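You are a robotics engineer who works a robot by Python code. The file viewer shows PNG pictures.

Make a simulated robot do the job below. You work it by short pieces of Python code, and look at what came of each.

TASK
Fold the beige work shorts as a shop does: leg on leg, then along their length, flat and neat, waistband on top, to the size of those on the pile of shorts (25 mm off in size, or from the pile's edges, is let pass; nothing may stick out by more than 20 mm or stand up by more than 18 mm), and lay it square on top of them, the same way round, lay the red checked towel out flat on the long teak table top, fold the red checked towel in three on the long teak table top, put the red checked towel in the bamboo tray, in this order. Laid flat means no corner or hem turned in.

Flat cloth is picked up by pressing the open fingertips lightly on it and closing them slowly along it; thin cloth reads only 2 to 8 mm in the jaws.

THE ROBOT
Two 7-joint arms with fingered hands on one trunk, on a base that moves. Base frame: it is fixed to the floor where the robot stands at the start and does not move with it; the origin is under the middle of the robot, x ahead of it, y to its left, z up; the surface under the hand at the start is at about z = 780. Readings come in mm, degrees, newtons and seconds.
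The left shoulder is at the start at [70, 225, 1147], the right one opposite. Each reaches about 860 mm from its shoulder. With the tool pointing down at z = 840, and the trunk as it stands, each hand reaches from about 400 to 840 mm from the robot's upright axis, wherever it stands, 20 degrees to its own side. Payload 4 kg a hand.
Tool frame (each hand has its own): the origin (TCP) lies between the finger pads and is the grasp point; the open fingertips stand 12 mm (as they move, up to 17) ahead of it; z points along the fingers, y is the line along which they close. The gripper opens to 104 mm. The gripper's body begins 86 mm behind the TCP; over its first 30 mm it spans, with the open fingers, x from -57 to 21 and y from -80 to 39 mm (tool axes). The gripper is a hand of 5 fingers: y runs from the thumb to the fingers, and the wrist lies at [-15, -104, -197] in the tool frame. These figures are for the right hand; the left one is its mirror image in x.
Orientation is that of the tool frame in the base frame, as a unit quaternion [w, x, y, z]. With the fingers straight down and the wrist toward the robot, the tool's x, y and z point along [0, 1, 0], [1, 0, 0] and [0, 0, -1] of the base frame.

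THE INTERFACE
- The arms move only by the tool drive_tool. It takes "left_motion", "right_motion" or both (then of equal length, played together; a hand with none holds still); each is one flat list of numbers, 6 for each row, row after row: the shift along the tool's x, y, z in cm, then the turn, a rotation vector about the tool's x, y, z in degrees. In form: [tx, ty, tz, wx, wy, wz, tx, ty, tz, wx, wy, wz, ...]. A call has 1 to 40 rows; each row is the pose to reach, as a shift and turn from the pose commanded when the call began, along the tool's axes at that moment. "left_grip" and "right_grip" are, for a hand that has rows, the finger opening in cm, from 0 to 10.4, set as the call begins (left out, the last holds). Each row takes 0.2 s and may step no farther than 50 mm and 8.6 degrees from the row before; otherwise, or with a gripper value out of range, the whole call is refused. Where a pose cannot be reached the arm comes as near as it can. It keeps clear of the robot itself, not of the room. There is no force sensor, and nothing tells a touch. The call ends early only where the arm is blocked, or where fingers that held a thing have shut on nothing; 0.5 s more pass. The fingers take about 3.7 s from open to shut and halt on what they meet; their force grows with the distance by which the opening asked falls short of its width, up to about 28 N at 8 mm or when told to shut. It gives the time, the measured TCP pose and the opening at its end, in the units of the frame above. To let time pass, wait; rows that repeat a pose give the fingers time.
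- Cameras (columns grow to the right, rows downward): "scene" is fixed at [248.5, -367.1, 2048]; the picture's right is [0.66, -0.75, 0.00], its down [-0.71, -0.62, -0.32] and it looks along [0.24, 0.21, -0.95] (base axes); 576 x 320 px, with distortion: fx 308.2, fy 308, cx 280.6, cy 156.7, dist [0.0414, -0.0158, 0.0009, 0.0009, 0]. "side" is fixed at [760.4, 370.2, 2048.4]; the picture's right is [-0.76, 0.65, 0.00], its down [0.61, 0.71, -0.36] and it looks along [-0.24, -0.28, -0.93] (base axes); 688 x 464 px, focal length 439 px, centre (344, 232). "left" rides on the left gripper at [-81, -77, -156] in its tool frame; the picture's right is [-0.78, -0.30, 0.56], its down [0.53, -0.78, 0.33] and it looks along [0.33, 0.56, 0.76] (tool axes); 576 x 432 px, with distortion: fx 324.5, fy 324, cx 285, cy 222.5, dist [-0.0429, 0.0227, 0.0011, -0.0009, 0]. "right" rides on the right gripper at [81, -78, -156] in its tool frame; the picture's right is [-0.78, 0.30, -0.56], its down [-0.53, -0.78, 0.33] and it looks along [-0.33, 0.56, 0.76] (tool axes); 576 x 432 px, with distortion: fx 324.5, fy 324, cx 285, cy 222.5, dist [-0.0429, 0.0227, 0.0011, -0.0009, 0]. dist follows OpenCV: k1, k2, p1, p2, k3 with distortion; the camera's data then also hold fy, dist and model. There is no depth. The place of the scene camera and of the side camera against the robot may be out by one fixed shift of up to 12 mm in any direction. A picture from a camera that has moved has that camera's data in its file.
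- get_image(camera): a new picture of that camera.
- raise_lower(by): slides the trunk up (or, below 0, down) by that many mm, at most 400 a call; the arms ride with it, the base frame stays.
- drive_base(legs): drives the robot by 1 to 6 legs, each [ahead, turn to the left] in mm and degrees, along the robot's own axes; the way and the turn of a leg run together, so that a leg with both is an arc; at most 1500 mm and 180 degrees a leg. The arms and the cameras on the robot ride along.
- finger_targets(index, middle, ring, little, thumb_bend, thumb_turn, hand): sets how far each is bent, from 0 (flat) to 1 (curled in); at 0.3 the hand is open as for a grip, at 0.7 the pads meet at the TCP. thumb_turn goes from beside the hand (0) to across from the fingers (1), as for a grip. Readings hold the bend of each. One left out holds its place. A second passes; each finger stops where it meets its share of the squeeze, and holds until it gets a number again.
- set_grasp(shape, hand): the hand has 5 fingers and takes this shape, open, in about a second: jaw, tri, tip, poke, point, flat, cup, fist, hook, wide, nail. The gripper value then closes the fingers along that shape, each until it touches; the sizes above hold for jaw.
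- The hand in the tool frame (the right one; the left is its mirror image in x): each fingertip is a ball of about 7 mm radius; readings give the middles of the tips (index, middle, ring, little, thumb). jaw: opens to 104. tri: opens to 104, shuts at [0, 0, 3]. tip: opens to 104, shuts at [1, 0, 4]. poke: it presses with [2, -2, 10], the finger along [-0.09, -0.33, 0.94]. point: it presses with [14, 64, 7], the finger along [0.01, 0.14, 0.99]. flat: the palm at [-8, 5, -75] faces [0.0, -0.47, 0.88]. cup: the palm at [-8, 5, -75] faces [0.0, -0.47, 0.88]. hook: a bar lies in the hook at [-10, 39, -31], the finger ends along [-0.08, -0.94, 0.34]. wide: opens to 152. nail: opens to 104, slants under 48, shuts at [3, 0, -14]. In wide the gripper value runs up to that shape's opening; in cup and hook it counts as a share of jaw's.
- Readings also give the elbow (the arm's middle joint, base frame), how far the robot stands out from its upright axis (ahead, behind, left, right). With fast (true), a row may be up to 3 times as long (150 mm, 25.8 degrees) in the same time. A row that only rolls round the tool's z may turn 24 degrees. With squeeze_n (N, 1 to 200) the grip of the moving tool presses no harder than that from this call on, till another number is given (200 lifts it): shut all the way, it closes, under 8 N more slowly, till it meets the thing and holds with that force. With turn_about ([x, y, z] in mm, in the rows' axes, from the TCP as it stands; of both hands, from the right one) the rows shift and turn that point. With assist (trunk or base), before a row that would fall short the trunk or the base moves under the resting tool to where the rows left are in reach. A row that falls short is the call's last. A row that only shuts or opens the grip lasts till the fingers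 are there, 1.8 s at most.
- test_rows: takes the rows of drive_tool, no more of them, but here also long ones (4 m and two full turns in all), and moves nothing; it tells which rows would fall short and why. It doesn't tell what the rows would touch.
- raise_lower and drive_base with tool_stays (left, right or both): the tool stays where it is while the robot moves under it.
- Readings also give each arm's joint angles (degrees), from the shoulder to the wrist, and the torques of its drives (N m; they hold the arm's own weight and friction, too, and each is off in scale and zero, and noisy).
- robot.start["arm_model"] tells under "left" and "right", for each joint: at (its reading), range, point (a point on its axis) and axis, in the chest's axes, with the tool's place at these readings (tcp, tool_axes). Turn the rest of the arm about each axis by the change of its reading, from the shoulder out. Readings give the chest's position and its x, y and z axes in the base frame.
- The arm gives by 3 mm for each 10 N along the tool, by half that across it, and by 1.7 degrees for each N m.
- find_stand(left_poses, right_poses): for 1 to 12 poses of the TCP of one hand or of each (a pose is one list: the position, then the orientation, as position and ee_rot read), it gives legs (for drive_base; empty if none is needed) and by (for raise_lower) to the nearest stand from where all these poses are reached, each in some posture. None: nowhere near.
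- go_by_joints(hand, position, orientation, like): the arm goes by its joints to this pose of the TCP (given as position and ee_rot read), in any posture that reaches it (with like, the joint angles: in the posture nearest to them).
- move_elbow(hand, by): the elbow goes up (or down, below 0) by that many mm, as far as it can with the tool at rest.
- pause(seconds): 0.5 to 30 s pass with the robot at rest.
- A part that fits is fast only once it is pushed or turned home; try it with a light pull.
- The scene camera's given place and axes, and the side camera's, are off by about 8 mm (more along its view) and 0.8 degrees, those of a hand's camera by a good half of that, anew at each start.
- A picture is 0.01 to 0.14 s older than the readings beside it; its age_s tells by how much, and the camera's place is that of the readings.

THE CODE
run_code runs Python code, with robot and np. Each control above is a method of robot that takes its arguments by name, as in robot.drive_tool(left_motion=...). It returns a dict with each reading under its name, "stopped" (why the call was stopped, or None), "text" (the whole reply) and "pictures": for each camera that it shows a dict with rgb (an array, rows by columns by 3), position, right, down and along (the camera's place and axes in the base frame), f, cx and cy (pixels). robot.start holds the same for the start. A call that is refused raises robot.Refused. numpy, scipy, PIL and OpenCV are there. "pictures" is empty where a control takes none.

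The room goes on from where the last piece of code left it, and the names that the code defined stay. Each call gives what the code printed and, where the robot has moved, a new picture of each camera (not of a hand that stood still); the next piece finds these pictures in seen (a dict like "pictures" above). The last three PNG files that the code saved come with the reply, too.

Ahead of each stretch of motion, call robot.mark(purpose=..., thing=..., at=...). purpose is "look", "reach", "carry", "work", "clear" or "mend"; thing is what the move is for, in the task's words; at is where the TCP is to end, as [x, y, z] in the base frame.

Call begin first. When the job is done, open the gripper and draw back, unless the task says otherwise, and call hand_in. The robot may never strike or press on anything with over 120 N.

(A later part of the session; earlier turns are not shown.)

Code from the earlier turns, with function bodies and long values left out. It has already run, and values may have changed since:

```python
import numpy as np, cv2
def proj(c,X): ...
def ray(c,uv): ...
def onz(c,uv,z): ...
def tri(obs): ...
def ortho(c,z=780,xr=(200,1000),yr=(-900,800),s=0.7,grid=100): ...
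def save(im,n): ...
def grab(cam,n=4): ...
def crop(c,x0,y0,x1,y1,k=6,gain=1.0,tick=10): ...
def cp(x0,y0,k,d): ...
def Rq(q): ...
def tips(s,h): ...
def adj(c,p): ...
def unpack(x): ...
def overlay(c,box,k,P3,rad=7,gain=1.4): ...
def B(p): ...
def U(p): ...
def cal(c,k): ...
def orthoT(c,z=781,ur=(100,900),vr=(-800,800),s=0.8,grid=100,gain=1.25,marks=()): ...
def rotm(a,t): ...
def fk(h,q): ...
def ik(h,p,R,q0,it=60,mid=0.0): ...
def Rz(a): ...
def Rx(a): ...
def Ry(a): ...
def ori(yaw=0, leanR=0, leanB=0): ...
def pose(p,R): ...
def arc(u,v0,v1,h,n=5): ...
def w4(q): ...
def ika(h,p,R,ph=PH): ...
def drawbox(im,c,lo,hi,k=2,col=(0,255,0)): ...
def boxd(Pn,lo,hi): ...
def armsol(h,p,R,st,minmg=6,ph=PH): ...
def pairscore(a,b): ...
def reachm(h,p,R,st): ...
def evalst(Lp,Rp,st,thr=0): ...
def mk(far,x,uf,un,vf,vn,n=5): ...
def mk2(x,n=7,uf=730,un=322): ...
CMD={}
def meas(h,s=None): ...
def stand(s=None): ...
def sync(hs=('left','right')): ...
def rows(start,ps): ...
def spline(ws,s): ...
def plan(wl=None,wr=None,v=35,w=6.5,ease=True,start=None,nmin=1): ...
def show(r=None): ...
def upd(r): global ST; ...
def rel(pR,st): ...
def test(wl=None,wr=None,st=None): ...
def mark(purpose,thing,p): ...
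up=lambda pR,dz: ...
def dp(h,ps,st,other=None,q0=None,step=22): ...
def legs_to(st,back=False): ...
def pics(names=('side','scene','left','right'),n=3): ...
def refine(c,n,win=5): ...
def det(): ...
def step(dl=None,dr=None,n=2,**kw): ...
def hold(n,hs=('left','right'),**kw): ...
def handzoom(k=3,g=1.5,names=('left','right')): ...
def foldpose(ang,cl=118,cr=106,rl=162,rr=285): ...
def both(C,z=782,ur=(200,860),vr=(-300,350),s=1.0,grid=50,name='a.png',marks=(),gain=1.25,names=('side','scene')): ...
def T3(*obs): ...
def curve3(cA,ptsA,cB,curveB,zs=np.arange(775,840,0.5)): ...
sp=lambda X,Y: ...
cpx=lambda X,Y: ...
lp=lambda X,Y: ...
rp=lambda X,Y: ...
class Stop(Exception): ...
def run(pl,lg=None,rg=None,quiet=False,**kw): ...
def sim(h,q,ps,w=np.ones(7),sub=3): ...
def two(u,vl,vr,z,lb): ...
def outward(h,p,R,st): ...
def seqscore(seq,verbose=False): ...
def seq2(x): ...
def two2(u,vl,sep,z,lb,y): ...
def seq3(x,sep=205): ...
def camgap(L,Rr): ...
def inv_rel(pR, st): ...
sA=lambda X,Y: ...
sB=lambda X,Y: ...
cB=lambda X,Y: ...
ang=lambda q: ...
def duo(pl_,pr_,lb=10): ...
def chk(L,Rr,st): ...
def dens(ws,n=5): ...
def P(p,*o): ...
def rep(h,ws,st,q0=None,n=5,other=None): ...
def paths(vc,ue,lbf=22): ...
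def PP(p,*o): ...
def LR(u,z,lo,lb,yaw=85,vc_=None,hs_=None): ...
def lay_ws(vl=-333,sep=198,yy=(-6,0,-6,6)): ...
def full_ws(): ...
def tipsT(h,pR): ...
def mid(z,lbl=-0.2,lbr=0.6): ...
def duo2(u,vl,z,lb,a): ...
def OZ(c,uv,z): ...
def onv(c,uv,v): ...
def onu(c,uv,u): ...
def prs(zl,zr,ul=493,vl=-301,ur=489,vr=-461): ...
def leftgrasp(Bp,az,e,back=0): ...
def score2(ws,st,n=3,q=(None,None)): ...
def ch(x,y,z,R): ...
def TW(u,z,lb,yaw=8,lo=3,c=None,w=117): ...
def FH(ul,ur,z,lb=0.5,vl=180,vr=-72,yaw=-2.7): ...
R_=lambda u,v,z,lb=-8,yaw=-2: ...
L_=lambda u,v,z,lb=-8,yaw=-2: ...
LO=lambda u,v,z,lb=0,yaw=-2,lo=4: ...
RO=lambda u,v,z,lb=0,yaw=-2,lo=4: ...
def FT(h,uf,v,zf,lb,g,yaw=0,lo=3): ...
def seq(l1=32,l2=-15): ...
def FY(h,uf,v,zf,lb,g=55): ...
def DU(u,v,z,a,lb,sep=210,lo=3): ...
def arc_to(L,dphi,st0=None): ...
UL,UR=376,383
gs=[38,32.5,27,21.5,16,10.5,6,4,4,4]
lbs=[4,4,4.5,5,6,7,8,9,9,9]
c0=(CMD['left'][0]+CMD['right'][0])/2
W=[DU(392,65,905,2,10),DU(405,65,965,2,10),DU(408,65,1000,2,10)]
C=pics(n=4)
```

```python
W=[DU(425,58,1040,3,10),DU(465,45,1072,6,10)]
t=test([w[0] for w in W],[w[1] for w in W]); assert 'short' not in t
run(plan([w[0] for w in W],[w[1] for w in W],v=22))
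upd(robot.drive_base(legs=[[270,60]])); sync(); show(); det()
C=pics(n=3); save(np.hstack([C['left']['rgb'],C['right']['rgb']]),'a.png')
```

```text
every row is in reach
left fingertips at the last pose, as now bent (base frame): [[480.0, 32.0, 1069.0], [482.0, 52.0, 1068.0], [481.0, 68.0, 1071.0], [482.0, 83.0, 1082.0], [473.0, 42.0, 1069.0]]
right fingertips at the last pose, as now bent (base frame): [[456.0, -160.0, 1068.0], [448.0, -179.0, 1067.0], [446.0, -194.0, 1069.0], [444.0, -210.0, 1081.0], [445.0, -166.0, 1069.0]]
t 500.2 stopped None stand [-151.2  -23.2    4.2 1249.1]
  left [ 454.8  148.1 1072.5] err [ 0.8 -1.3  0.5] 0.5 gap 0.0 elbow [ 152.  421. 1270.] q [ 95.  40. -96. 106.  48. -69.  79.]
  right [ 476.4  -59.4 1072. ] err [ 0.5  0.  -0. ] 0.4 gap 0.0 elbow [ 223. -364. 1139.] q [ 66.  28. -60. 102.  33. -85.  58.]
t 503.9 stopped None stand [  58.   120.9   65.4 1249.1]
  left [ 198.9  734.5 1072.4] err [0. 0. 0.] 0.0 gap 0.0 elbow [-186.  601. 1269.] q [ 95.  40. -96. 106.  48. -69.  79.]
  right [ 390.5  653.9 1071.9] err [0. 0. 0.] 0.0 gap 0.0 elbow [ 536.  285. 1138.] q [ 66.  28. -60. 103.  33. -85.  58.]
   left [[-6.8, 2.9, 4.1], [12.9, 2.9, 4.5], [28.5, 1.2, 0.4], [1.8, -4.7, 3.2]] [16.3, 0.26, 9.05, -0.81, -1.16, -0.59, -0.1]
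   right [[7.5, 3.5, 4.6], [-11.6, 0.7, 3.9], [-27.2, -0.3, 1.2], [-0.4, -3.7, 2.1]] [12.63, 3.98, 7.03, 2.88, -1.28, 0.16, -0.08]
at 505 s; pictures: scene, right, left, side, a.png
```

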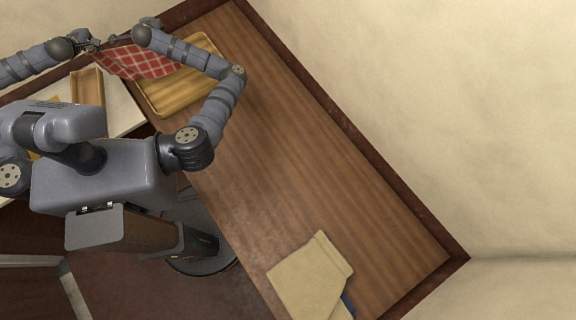

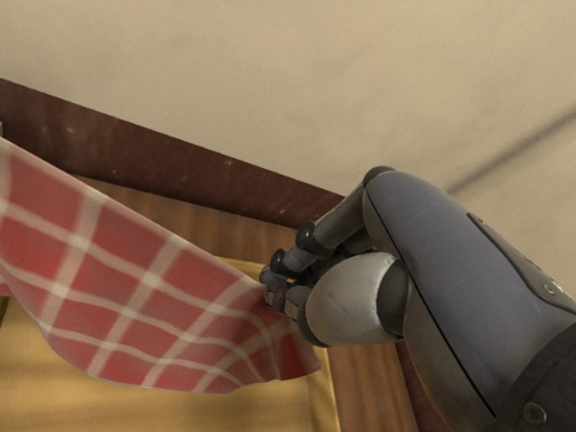

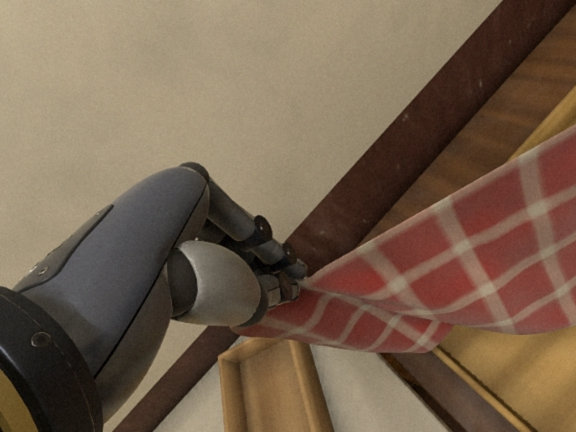

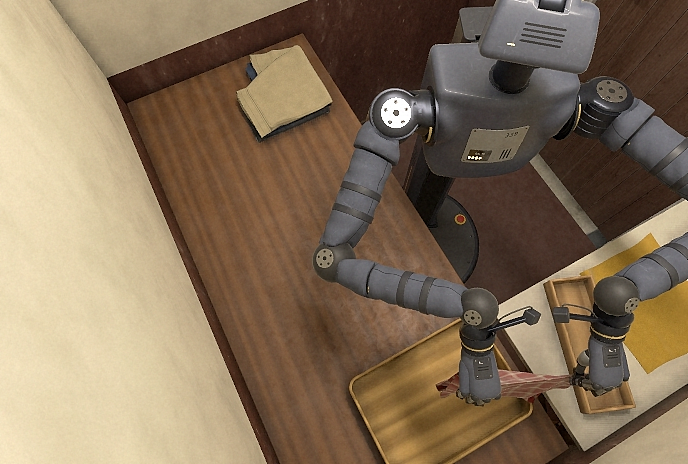

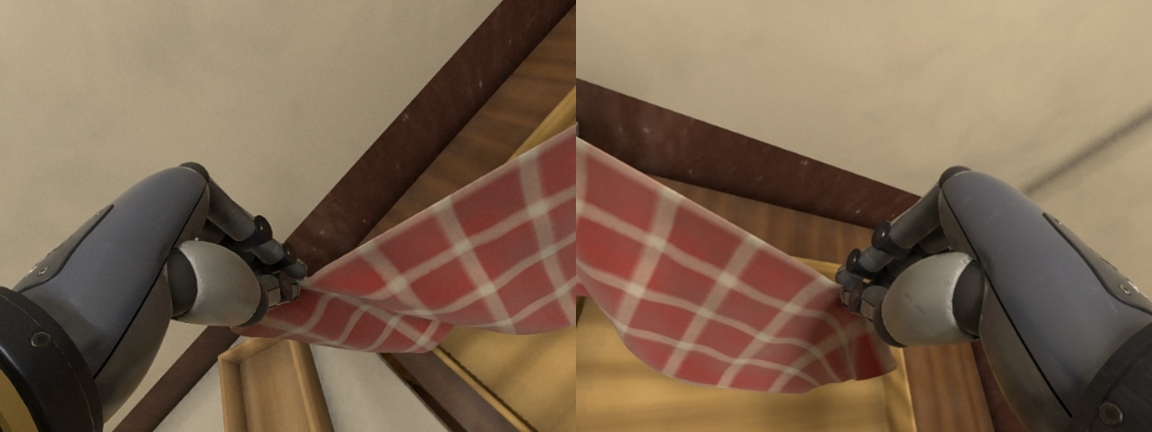

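```python
W=[DU(345,712,1072,77,10),DU(408,738,1058,87,10),DU(427,748,1020,90,10),DU(427,748,982,90,10)]
W2=[DU(427,690,905,90,10),DU(427,598,806,90,10)]
print(score2(W+W2,stand(),n=4))
t=test([w[0] for w in W+W2],[w[1] for w in W+W2]); assert 'short' not in t
run(plan([w[0] for w in W],[w[1] for w in W],v=22,w=4))
C=pics(n=4); save(np.hstack([C['left']['rgb'],C['right']['rgb']]),'a.png'); both(C,z=800,ur=(180,700),vr=(450,850),s=1.5,grid=50,name='b.png')
```

```text
(41, 14, 41)
every row is in reach
left fingertips at the last pose, as now bent (base frame): [[459.0, 510.0, 803.0], [439.0, 515.0, 802.0], [424.0, 515.0, 805.0], [408.0, 518.0, 816.0], [448.0, 504.0, 802.0]]
right fingertips at the last pose, as now bent (base frame): [[648.0, 466.0, 803.0], [667.0, 459.0, 802.0], [681.0, 454.0, 803.0], [697.0, 450.0, 816.0], [654.0, 457.0, 803.0]]
t 508.2 stopped None stand [  58.1  121.7   65.4 1248.3]
  left [323.5 747.8 982.2] err [ 1.5 -0.2  0.2] 0.3 gap 0.0 elbow [  -7.  588. 1218.] q [  85.    8. -100.   72.   41.  -80.  100.]
  right [531.  748.7 981.7] err [-1.   0.7 -0.3] 0.1 gap 0.0 elbow [ 519.  305. 1137.] q [ 67.  24. -55.  53.  65. -49.  -5.]
at 509 s; pictures: scene, right, left, side, a.png, b.png
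```

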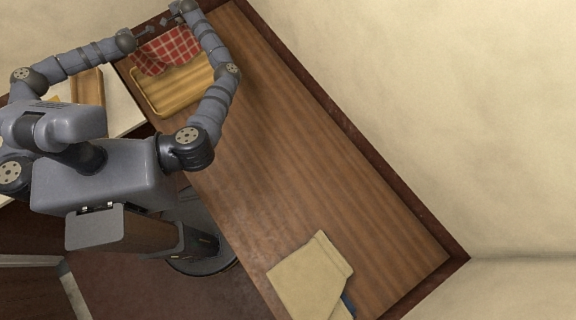

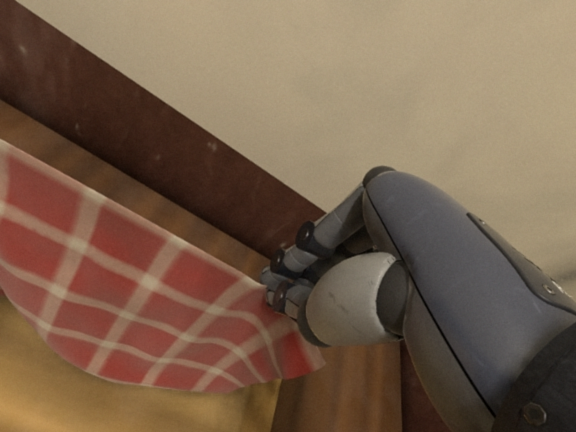

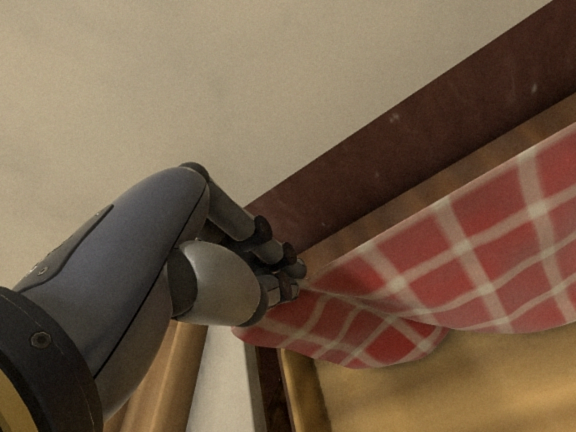

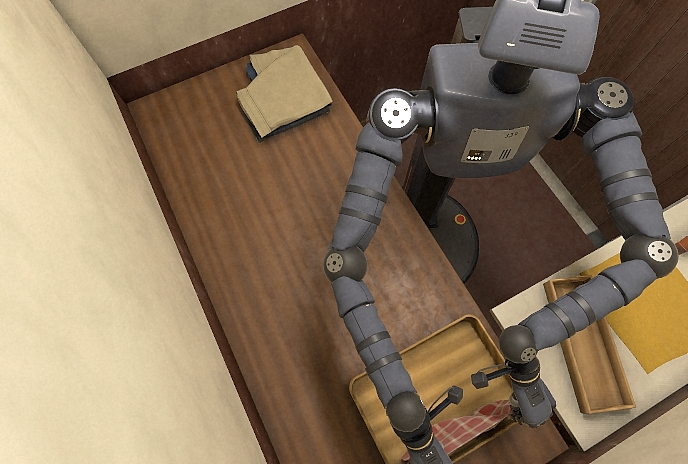

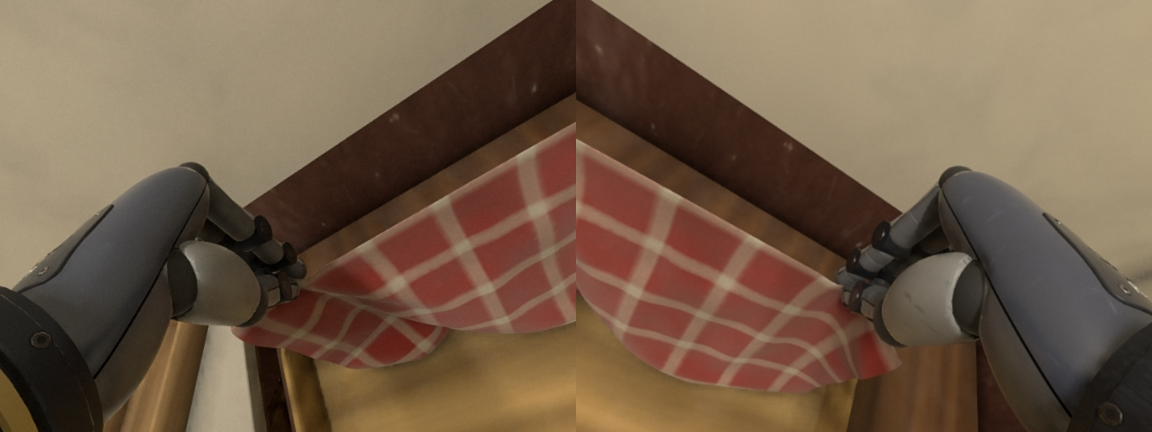

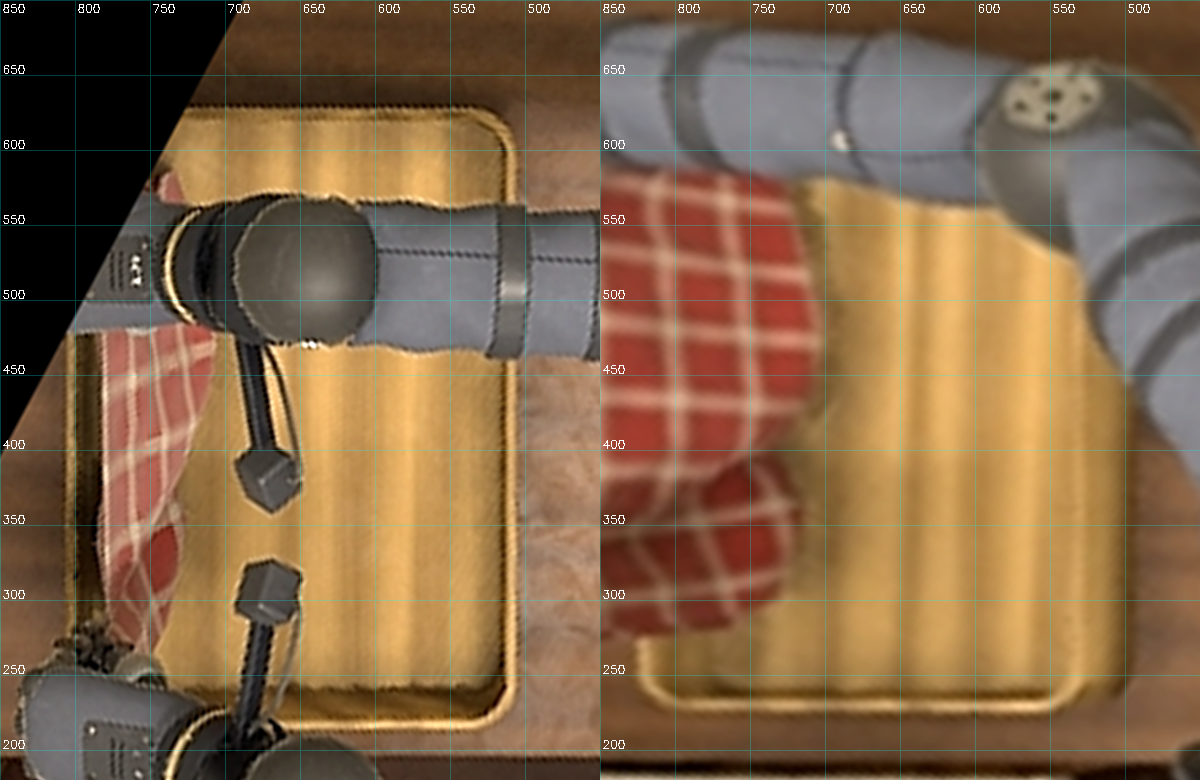

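```python
W=[DU(427,772,980,90,10,208),DU(427,768,966,90,10,208),DU(427,738,956,90,10,208),DU(427,702,928,90,10,208),DU(427,668,893,90,10,208)]
t=test([w[0] for w in W],[w[1] for w in W]); assert 'short' not in t
p0=plan([W[0][0]],[W[0][1]],v=10)
p1=plan([w[0] for w in W[1:]],[w[1] for w in W[1:]],v=16,start={'left':W[0][0],'right':W[0][1]})
run({h:p0[h]+p1[h] for h in p0})
C=pics(n=4); save(np.hstack([C['left']['rgb'],C['right']['rgb']]),'a.png'); both(C,z=795,ur=(180,700),vr=(450,850),s=1.5,grid=50,name='b.png')
```

```text
every row is in reach
left fingertips at the last pose, as now bent (base frame): [[476.0, 578.0, 890.0], [456.0, 583.0, 889.0], [441.0, 583.0, 892.0], [425.0, 586.0, 903.0], [465.0, 573.0, 889.0]]
right fingertips at the last pose, as now bent (base frame): [[664.0, 534.0, 890.0], [682.0, 528.0, 888.0], [696.0, 522.0, 890.0], [712.0, 518.0, 903.0], [669.0, 525.0, 890.0]]
t 512.1 stopped None stand [  58.   121.6   65.4 1249.1]
  left [323.4 668.2 892.4] err [ 0.4  0.2 -0.6] 0.4 gap 0.0 elbow [   6.  575. 1168.] q [  77.    5. -105.   79.   33.  -84.  113.]
  right [530.3 668.9 892.3] err [-0.7  0.9 -0.7] 0.1 gap 0.0 elbow [ 547.  222. 1083.] q [ 51.  35. -54.  71.  59. -42.   2.]
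at 512 s; pictures: scene, right, left, side, a.png, b.png
```

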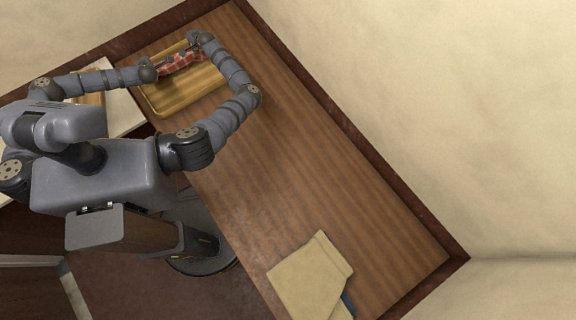

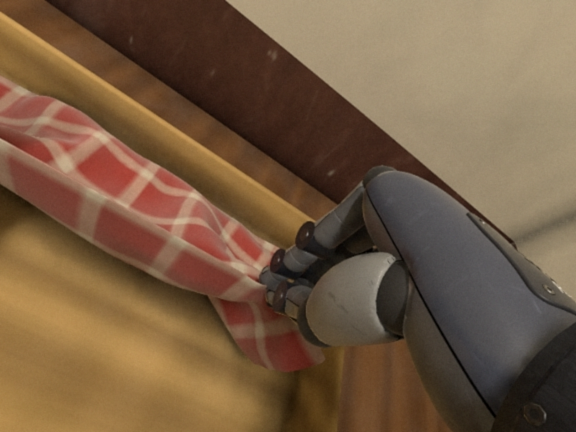

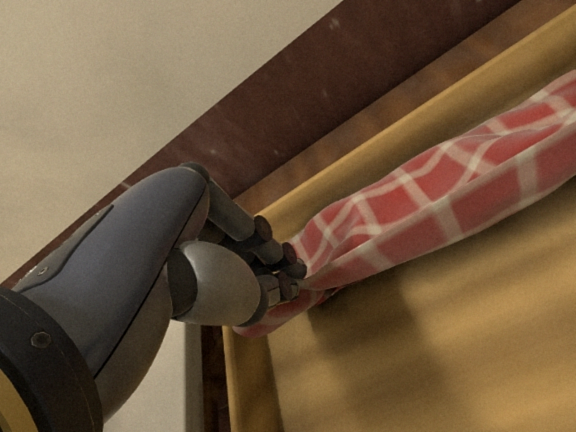

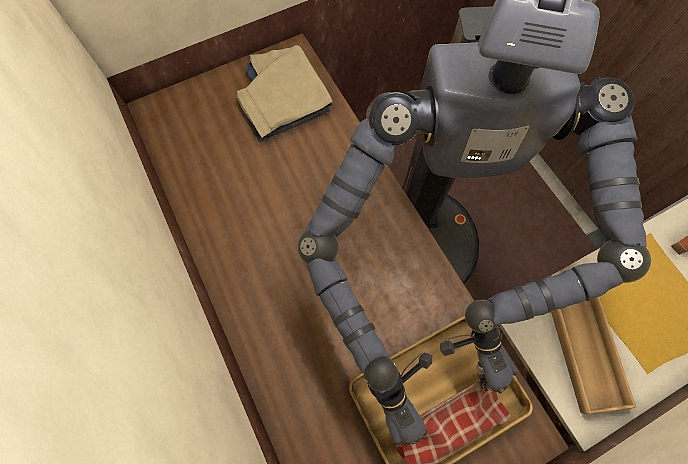

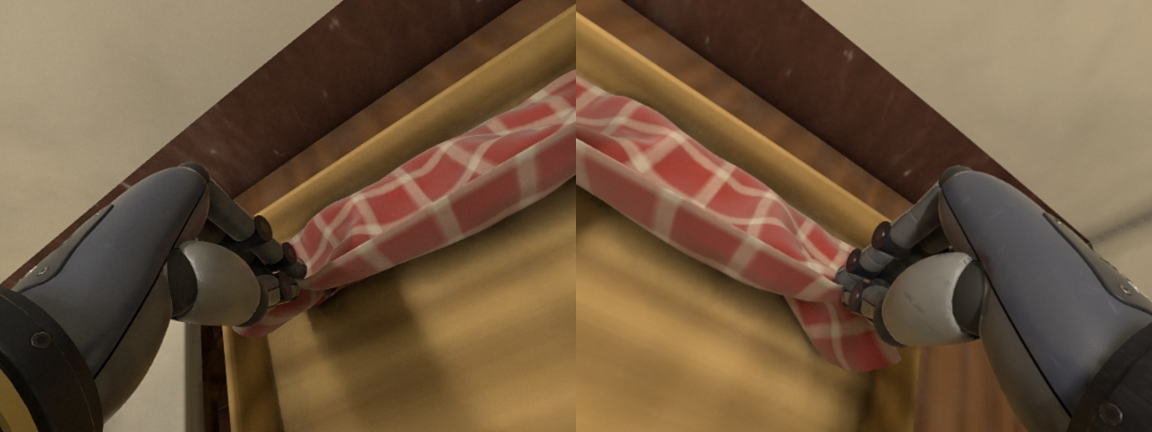

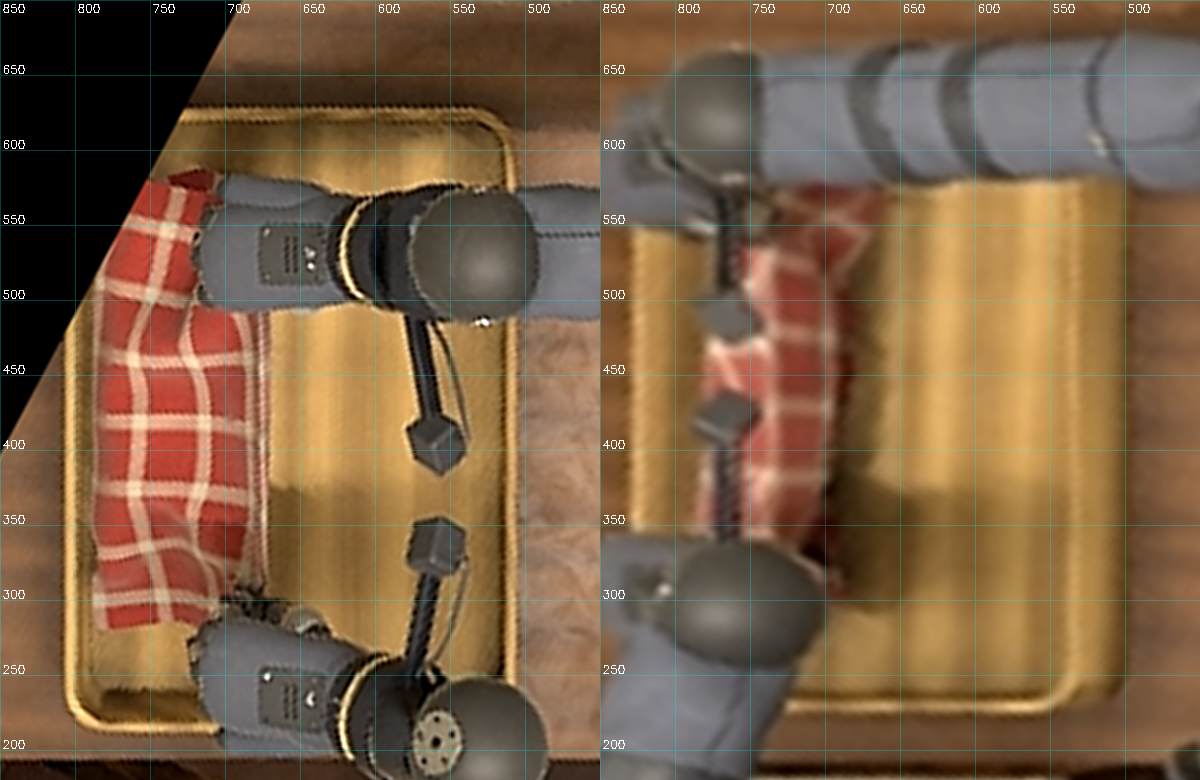

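```python
W=[DU(427,628,868,90,10,208),DU(427,598,836,90,10,208),DU(427,583,812,90,9,208)]
t=test([w[0] for w in W],[w[1] for w in W]); assert 'short' not in t
run(plan([w[0] for w in W],[w[1] for w in W],v=15))
C=pics(n=4); save(np.hstack([C['left']['rgb'],C['right']['rgb']]),'a.png'); both(C,z=795,ur=(180,700),vr=(450,850),s=1.5,grid=50,name='b.png')
```

```text
every row is in reach
left fingertips at the last pose, as now bent (base frame): [[456.0, 495.0, 809.0], [437.0, 500.0, 808.0], [421.0, 500.0, 811.0], [406.0, 503.0, 822.0], [446.0, 490.0, 809.0]]
right fingertips at the last pose, as now bent (base frame): [[644.0, 451.0, 809.0], [662.0, 445.0, 807.0], [677.0, 439.0, 809.0], [693.0, 435.0, 822.0], [650.0, 442.0, 809.0]]
t 514.6 stopped None stand [  57.9  121.7   65.4 1249.2]
  left [323.6 583.4 811.8] err [ 0.6  0.4 -0.2] 0.4 gap 0.0 elbow [  29.  541. 1113.] q [  67.   -1. -110.   79.   26.  -88.  123.]
  right [530.5 583.3 812.2] err [-0.5  0.3  0.2] 0.2 gap 0.0 elbow [ 558.  147. 1061.] q [ 38.  44. -56.  80.  56. -32.   5.]
at 515 s; pictures: scene, right, left, side, a.png, b.png
```

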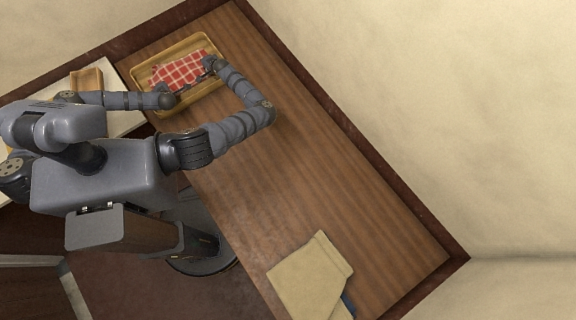

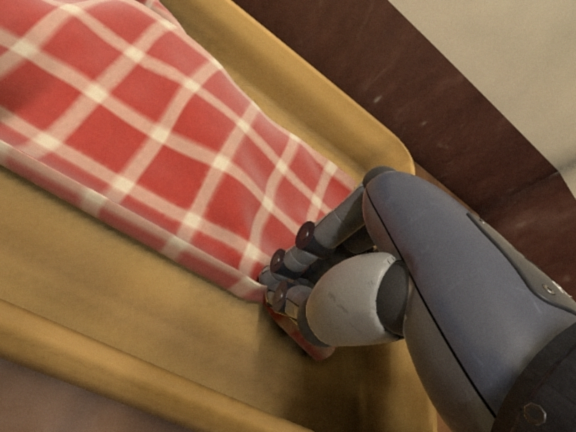

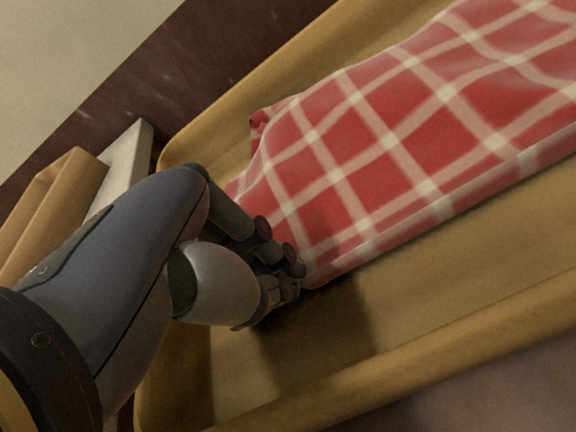

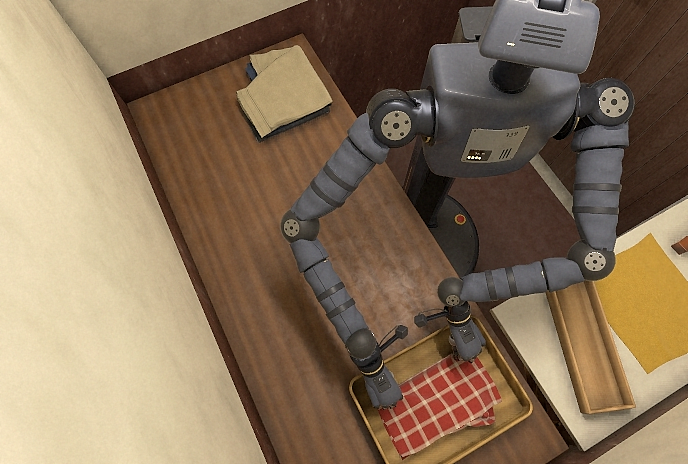

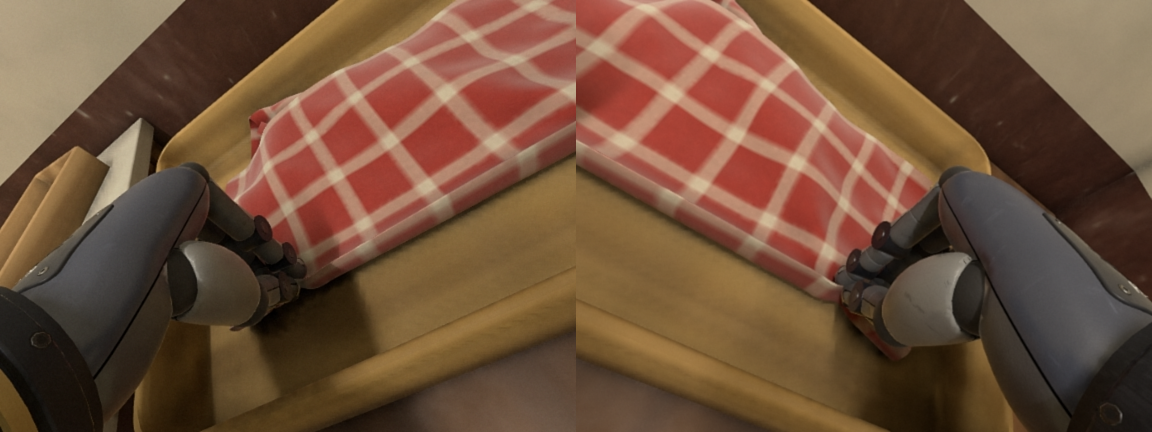

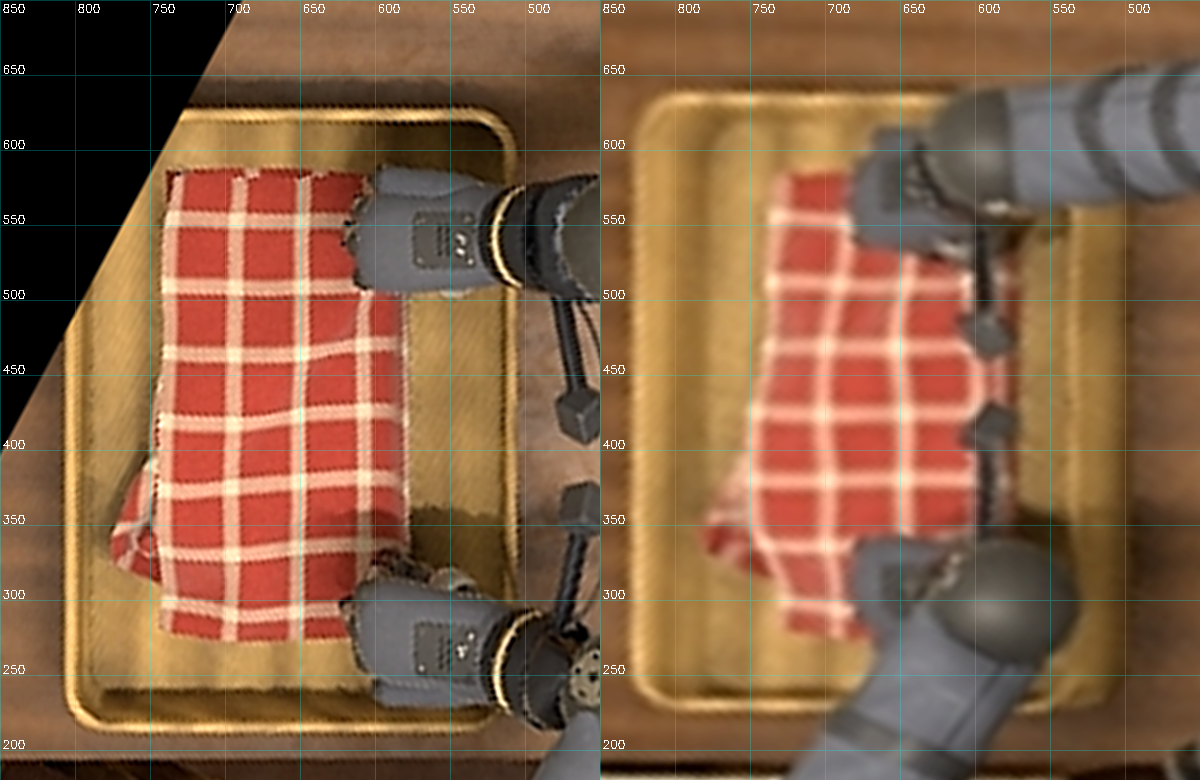

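```python
C=pics(n=6)
save(crop(C['side'],420,340,530,464,9,1.3),'a.png')
save(crop(C['left'],200,20,480,260,4,1.3),'b.png')
save(np.hstack([crop(C['scene'],135,40,215,110,9,1.2),crop(C['right'],60,0,270,158,4,1.2)[:630]]),'c.png')
```

```text
at 515 s; pictures: a.png, b.png, c.png
```

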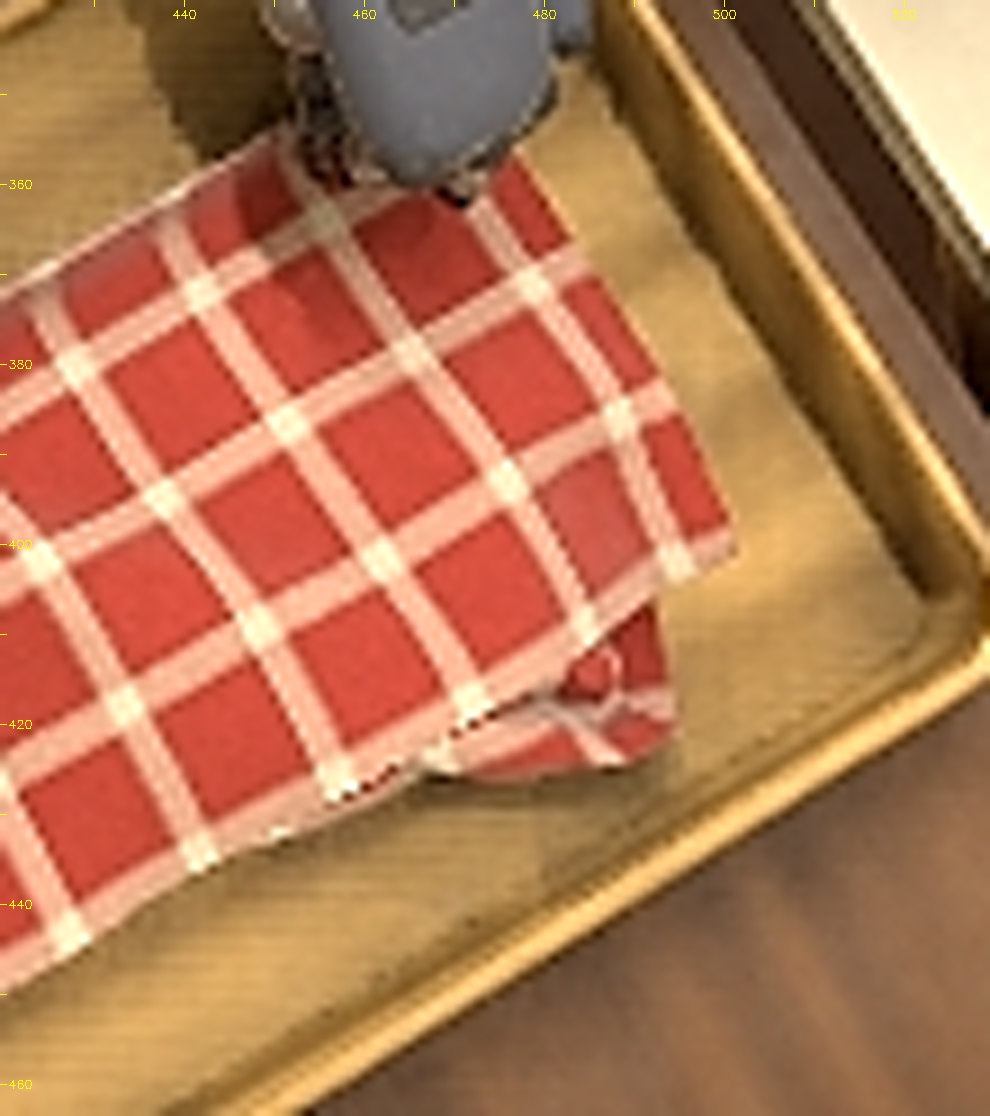

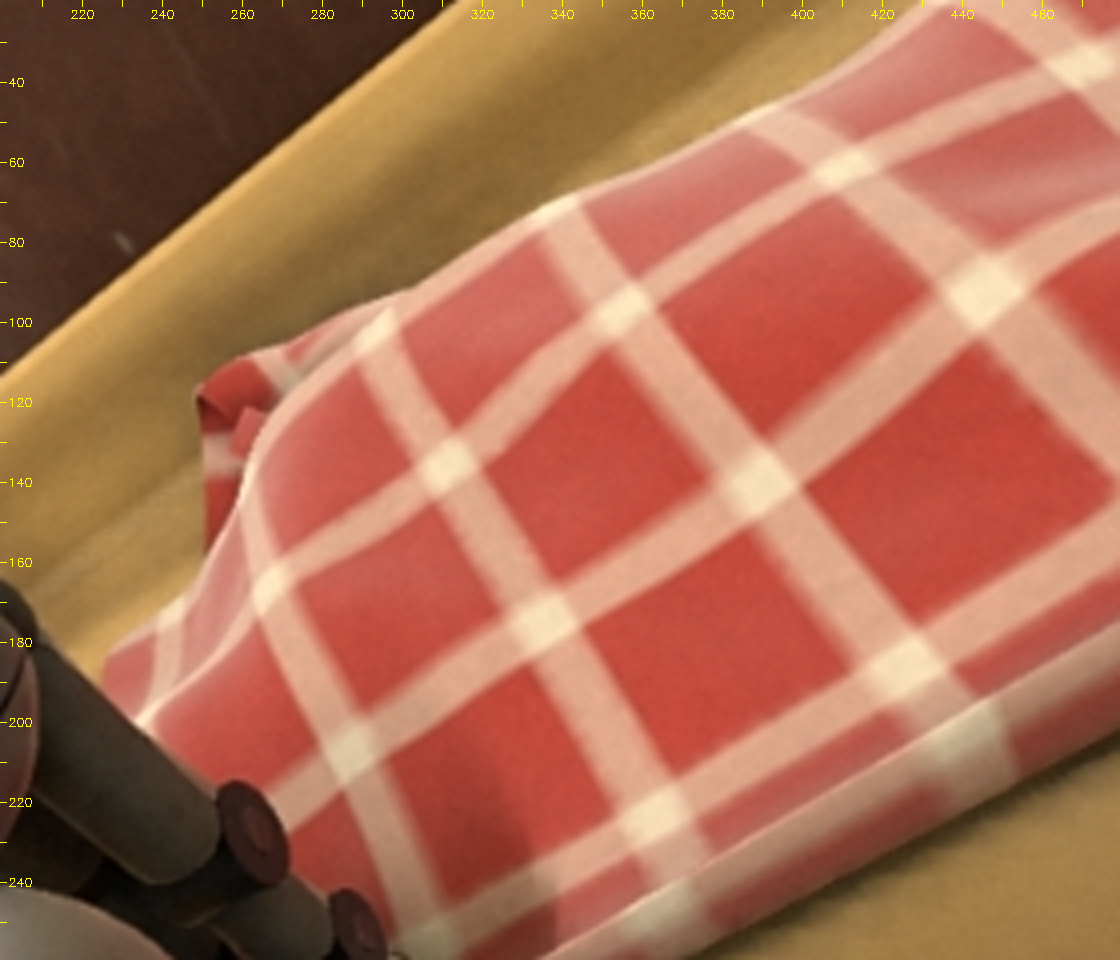

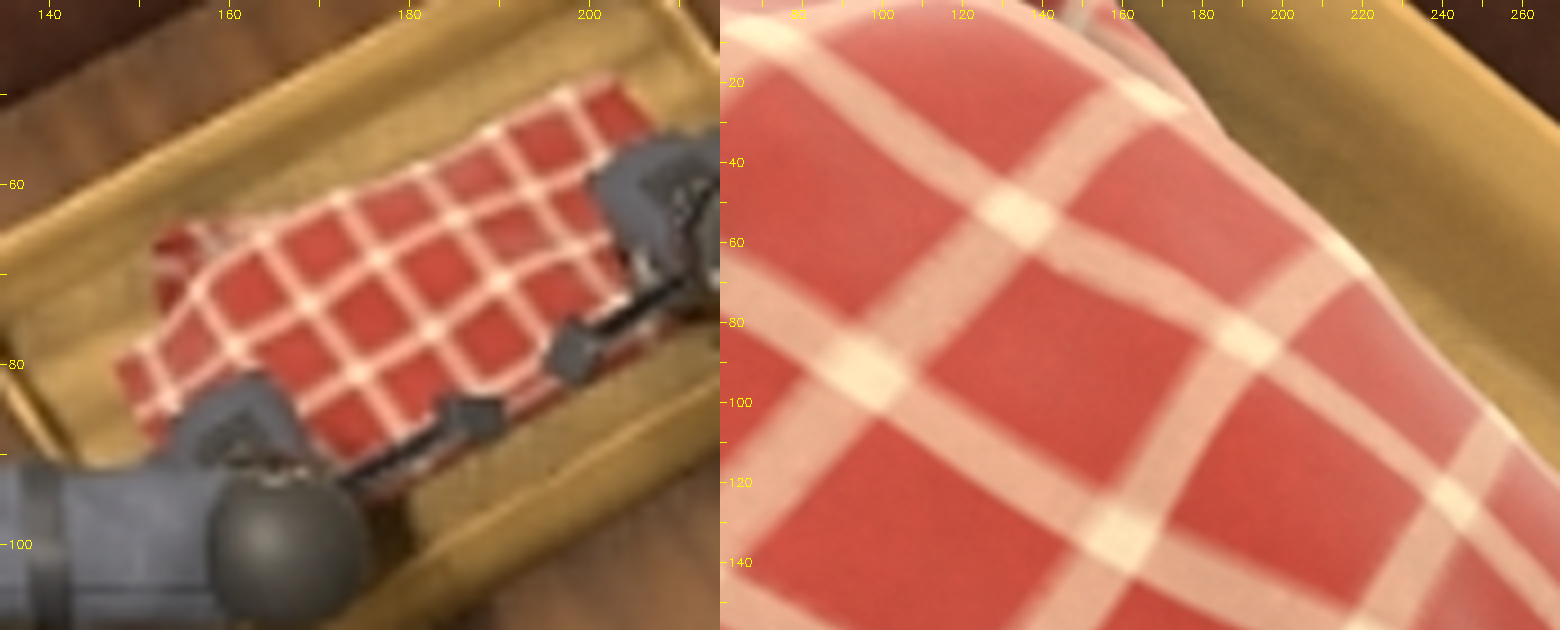

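```python
mark('mend','red checked towel',(300,700,890))
W=[DU(427,577,803,90,8,206)]
run(plan([w[0] for w in W],[w[1] for w in W],v=8))
L0=W[0][0]
n=5
run({'left':[(L0[0]+np.array([0,-1.2*i,0.3*i]),L0[1]) for i in range(1,n+1)]},lg=24)
det()
C=pics(('left','side'),4); save(crop(C['left'],170,150,470,400,3,1.3),'a.png')
for y in (0,20,40,60):
    for z in (1249,1170):
        st=stand(); st[3]=z
        Ws=[(LO(300,740,880,0,y,3),CMD['right']),(LO(330,755,805,0,y,3),CMD['right']),(LO(278,590,805,0,y,3),CMD['right'])]
        print(y,z,score2(Ws,st,n=4))
```

```text
t 515.3 stopped None stand [  57.1  120.4   65.4 1249.4]
  left [323.5 576.8 803.6] err [-0.5 -0.2  0.6] 0.3 gap 0.0 elbow [  29.  538. 1107.] q [  66.   -1. -110.   78.   26.  -87.  123.]
  right [529.7 578.1 808.1] err [-0.3  1.1  5.1] 0.6 gap 0.0 elbow [ 558.  145. 1061.] q [ 38.  45. -56.  80.  57. -32.   4.]
t 516.6 stopped None stand [  57.6  121.    65.4 1248.8]
  left [323.2 570.9 804.4] err [-0.8 -0.1 -0.1] 0.2 gap 26.9 elbow [  31.  539. 1109.] q [  66.   -2. -111.   79.   27.  -88.  124.]
  right [531.1 577.6 805.4] err [1.1 0.6 2.4] 0.2 gap 0.0 elbow [ 558.  145. 1060.] q [ 38.  45. -56.  80.  57. -33.   4.]
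   left [[-5.6, 18.9, 4.3], [11.3, 19.2, 4.4], [27.4, 20.4, 0.2], [-0.6, -21.4, 2.0]] [13.95, -3.43, 8.18, 1.93, -0.92, -0.59, -0.01]
   right [[7.0, 3.4, 4.1], [-11.6, 0.7, 3.9], [-27.2, -0.3, 1.2], [-0.4, -3.7, 2.1]] [9.13, 8.7, 5.35, 4.2, 0.02, 0.74, -0.08]
0 1249 (-99, 86, -25)
0 1170 (54, 86, 0)
20 1249 (49, 86, 3)
20 1170 (66, 86, 29)
40 1249 (55, 86, 20)
40 1170 (68, 86, 47)
60 1249 (51, 86, 24)
60 1170 (63, 86, 52)
at 517 s; pictures: scene, right, left, side, a.png
```

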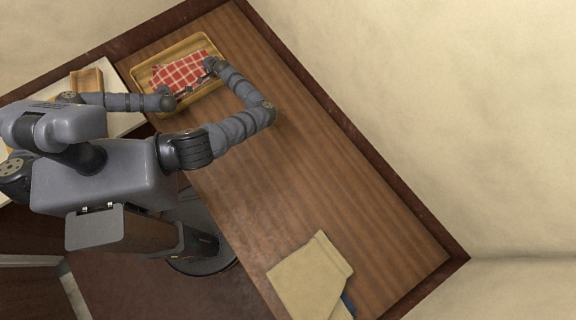

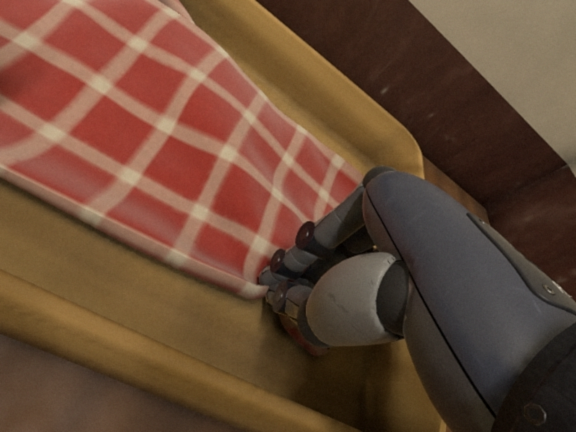

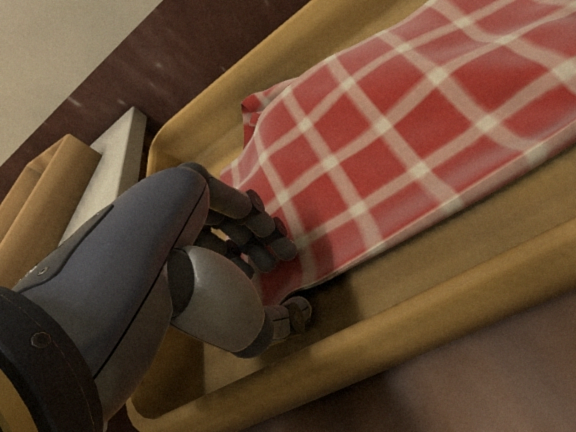

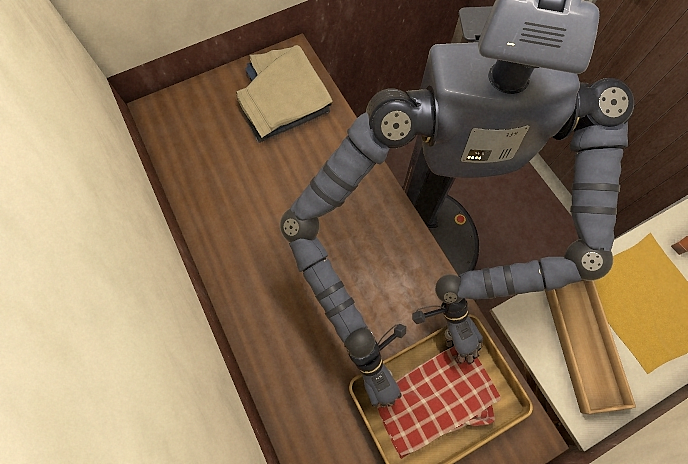

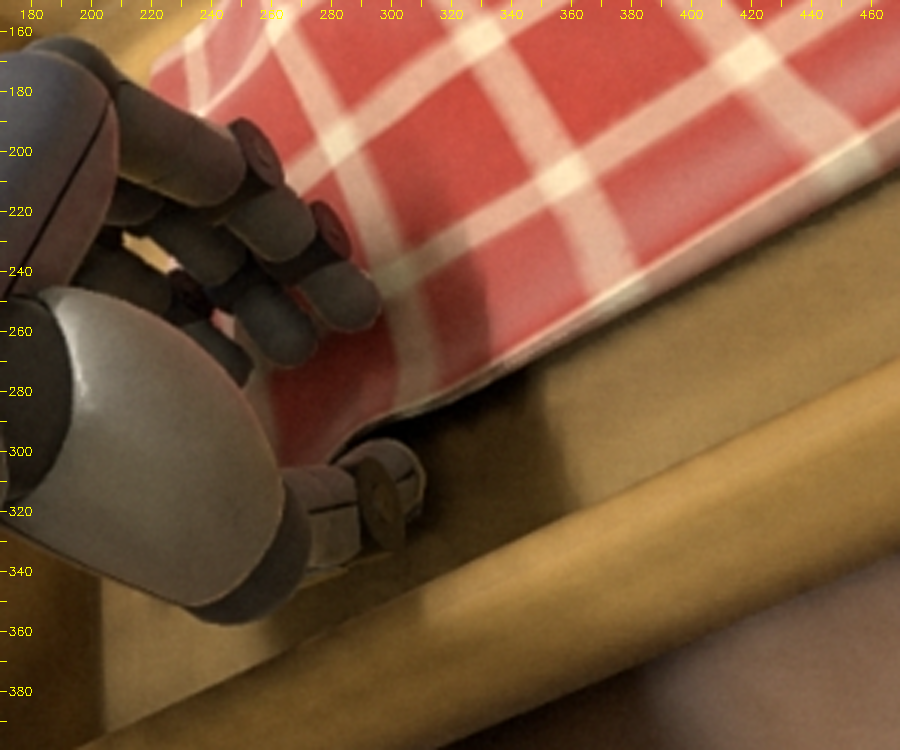

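```python
R1=(CMD['right'][0]+np.array([0,0,5.]),CMD['right'][1])
WL=[LO(322,574,835,5,88,3),LO(312,625,875,2,62,3),LO(300,715,872,0,22,3)]
WR=[R1]*3
t=test(WL,WR); assert 'short' not in t
run(plan(WL,WR,v=30),lg=36)
C=pics(n=5); save(crop(C['left'],200,120,560,420,3,1.4),'a.png'); save(crop(C['side'],400,320,540,464,7,1.3),'b.png')
```

```text
every row is in reach
left fingertips at the last pose, as now bent (base frame): [[476.0, 624.0, 868.0], [474.0, 641.0, 867.0], [472.0, 658.0, 870.0], [471.0, 672.0, 882.0], [436.0, 624.0, 871.0]]
right fingertips at the last pose, as now bent (base frame): [[642.0, 445.0, 805.0], [660.0, 439.0, 803.0], [674.0, 433.0, 805.0], [690.0, 430.0, 818.0], [647.0, 437.0, 805.0]]
t 519.9 stopped None stand [  57.7  121.6   65.4 1248.4]
  left [299.8 715.4 872.3] err [-0.2  0.4  0.3] 0.2 gap 37.0 elbow [ -71.  601. 1192.] q [  81.   19. -109.   67.   88.  -31.    8.]
  right [529.9 577.6 808. ] err [-0.1  0.6 -0. ] 0.1 gap 0.0 elbow [ 559.  145. 1061.] q [ 38.  45. -56.  81.  57. -33.   5.]
at 520 s; pictures: scene, left, side, a.png, b.png
```

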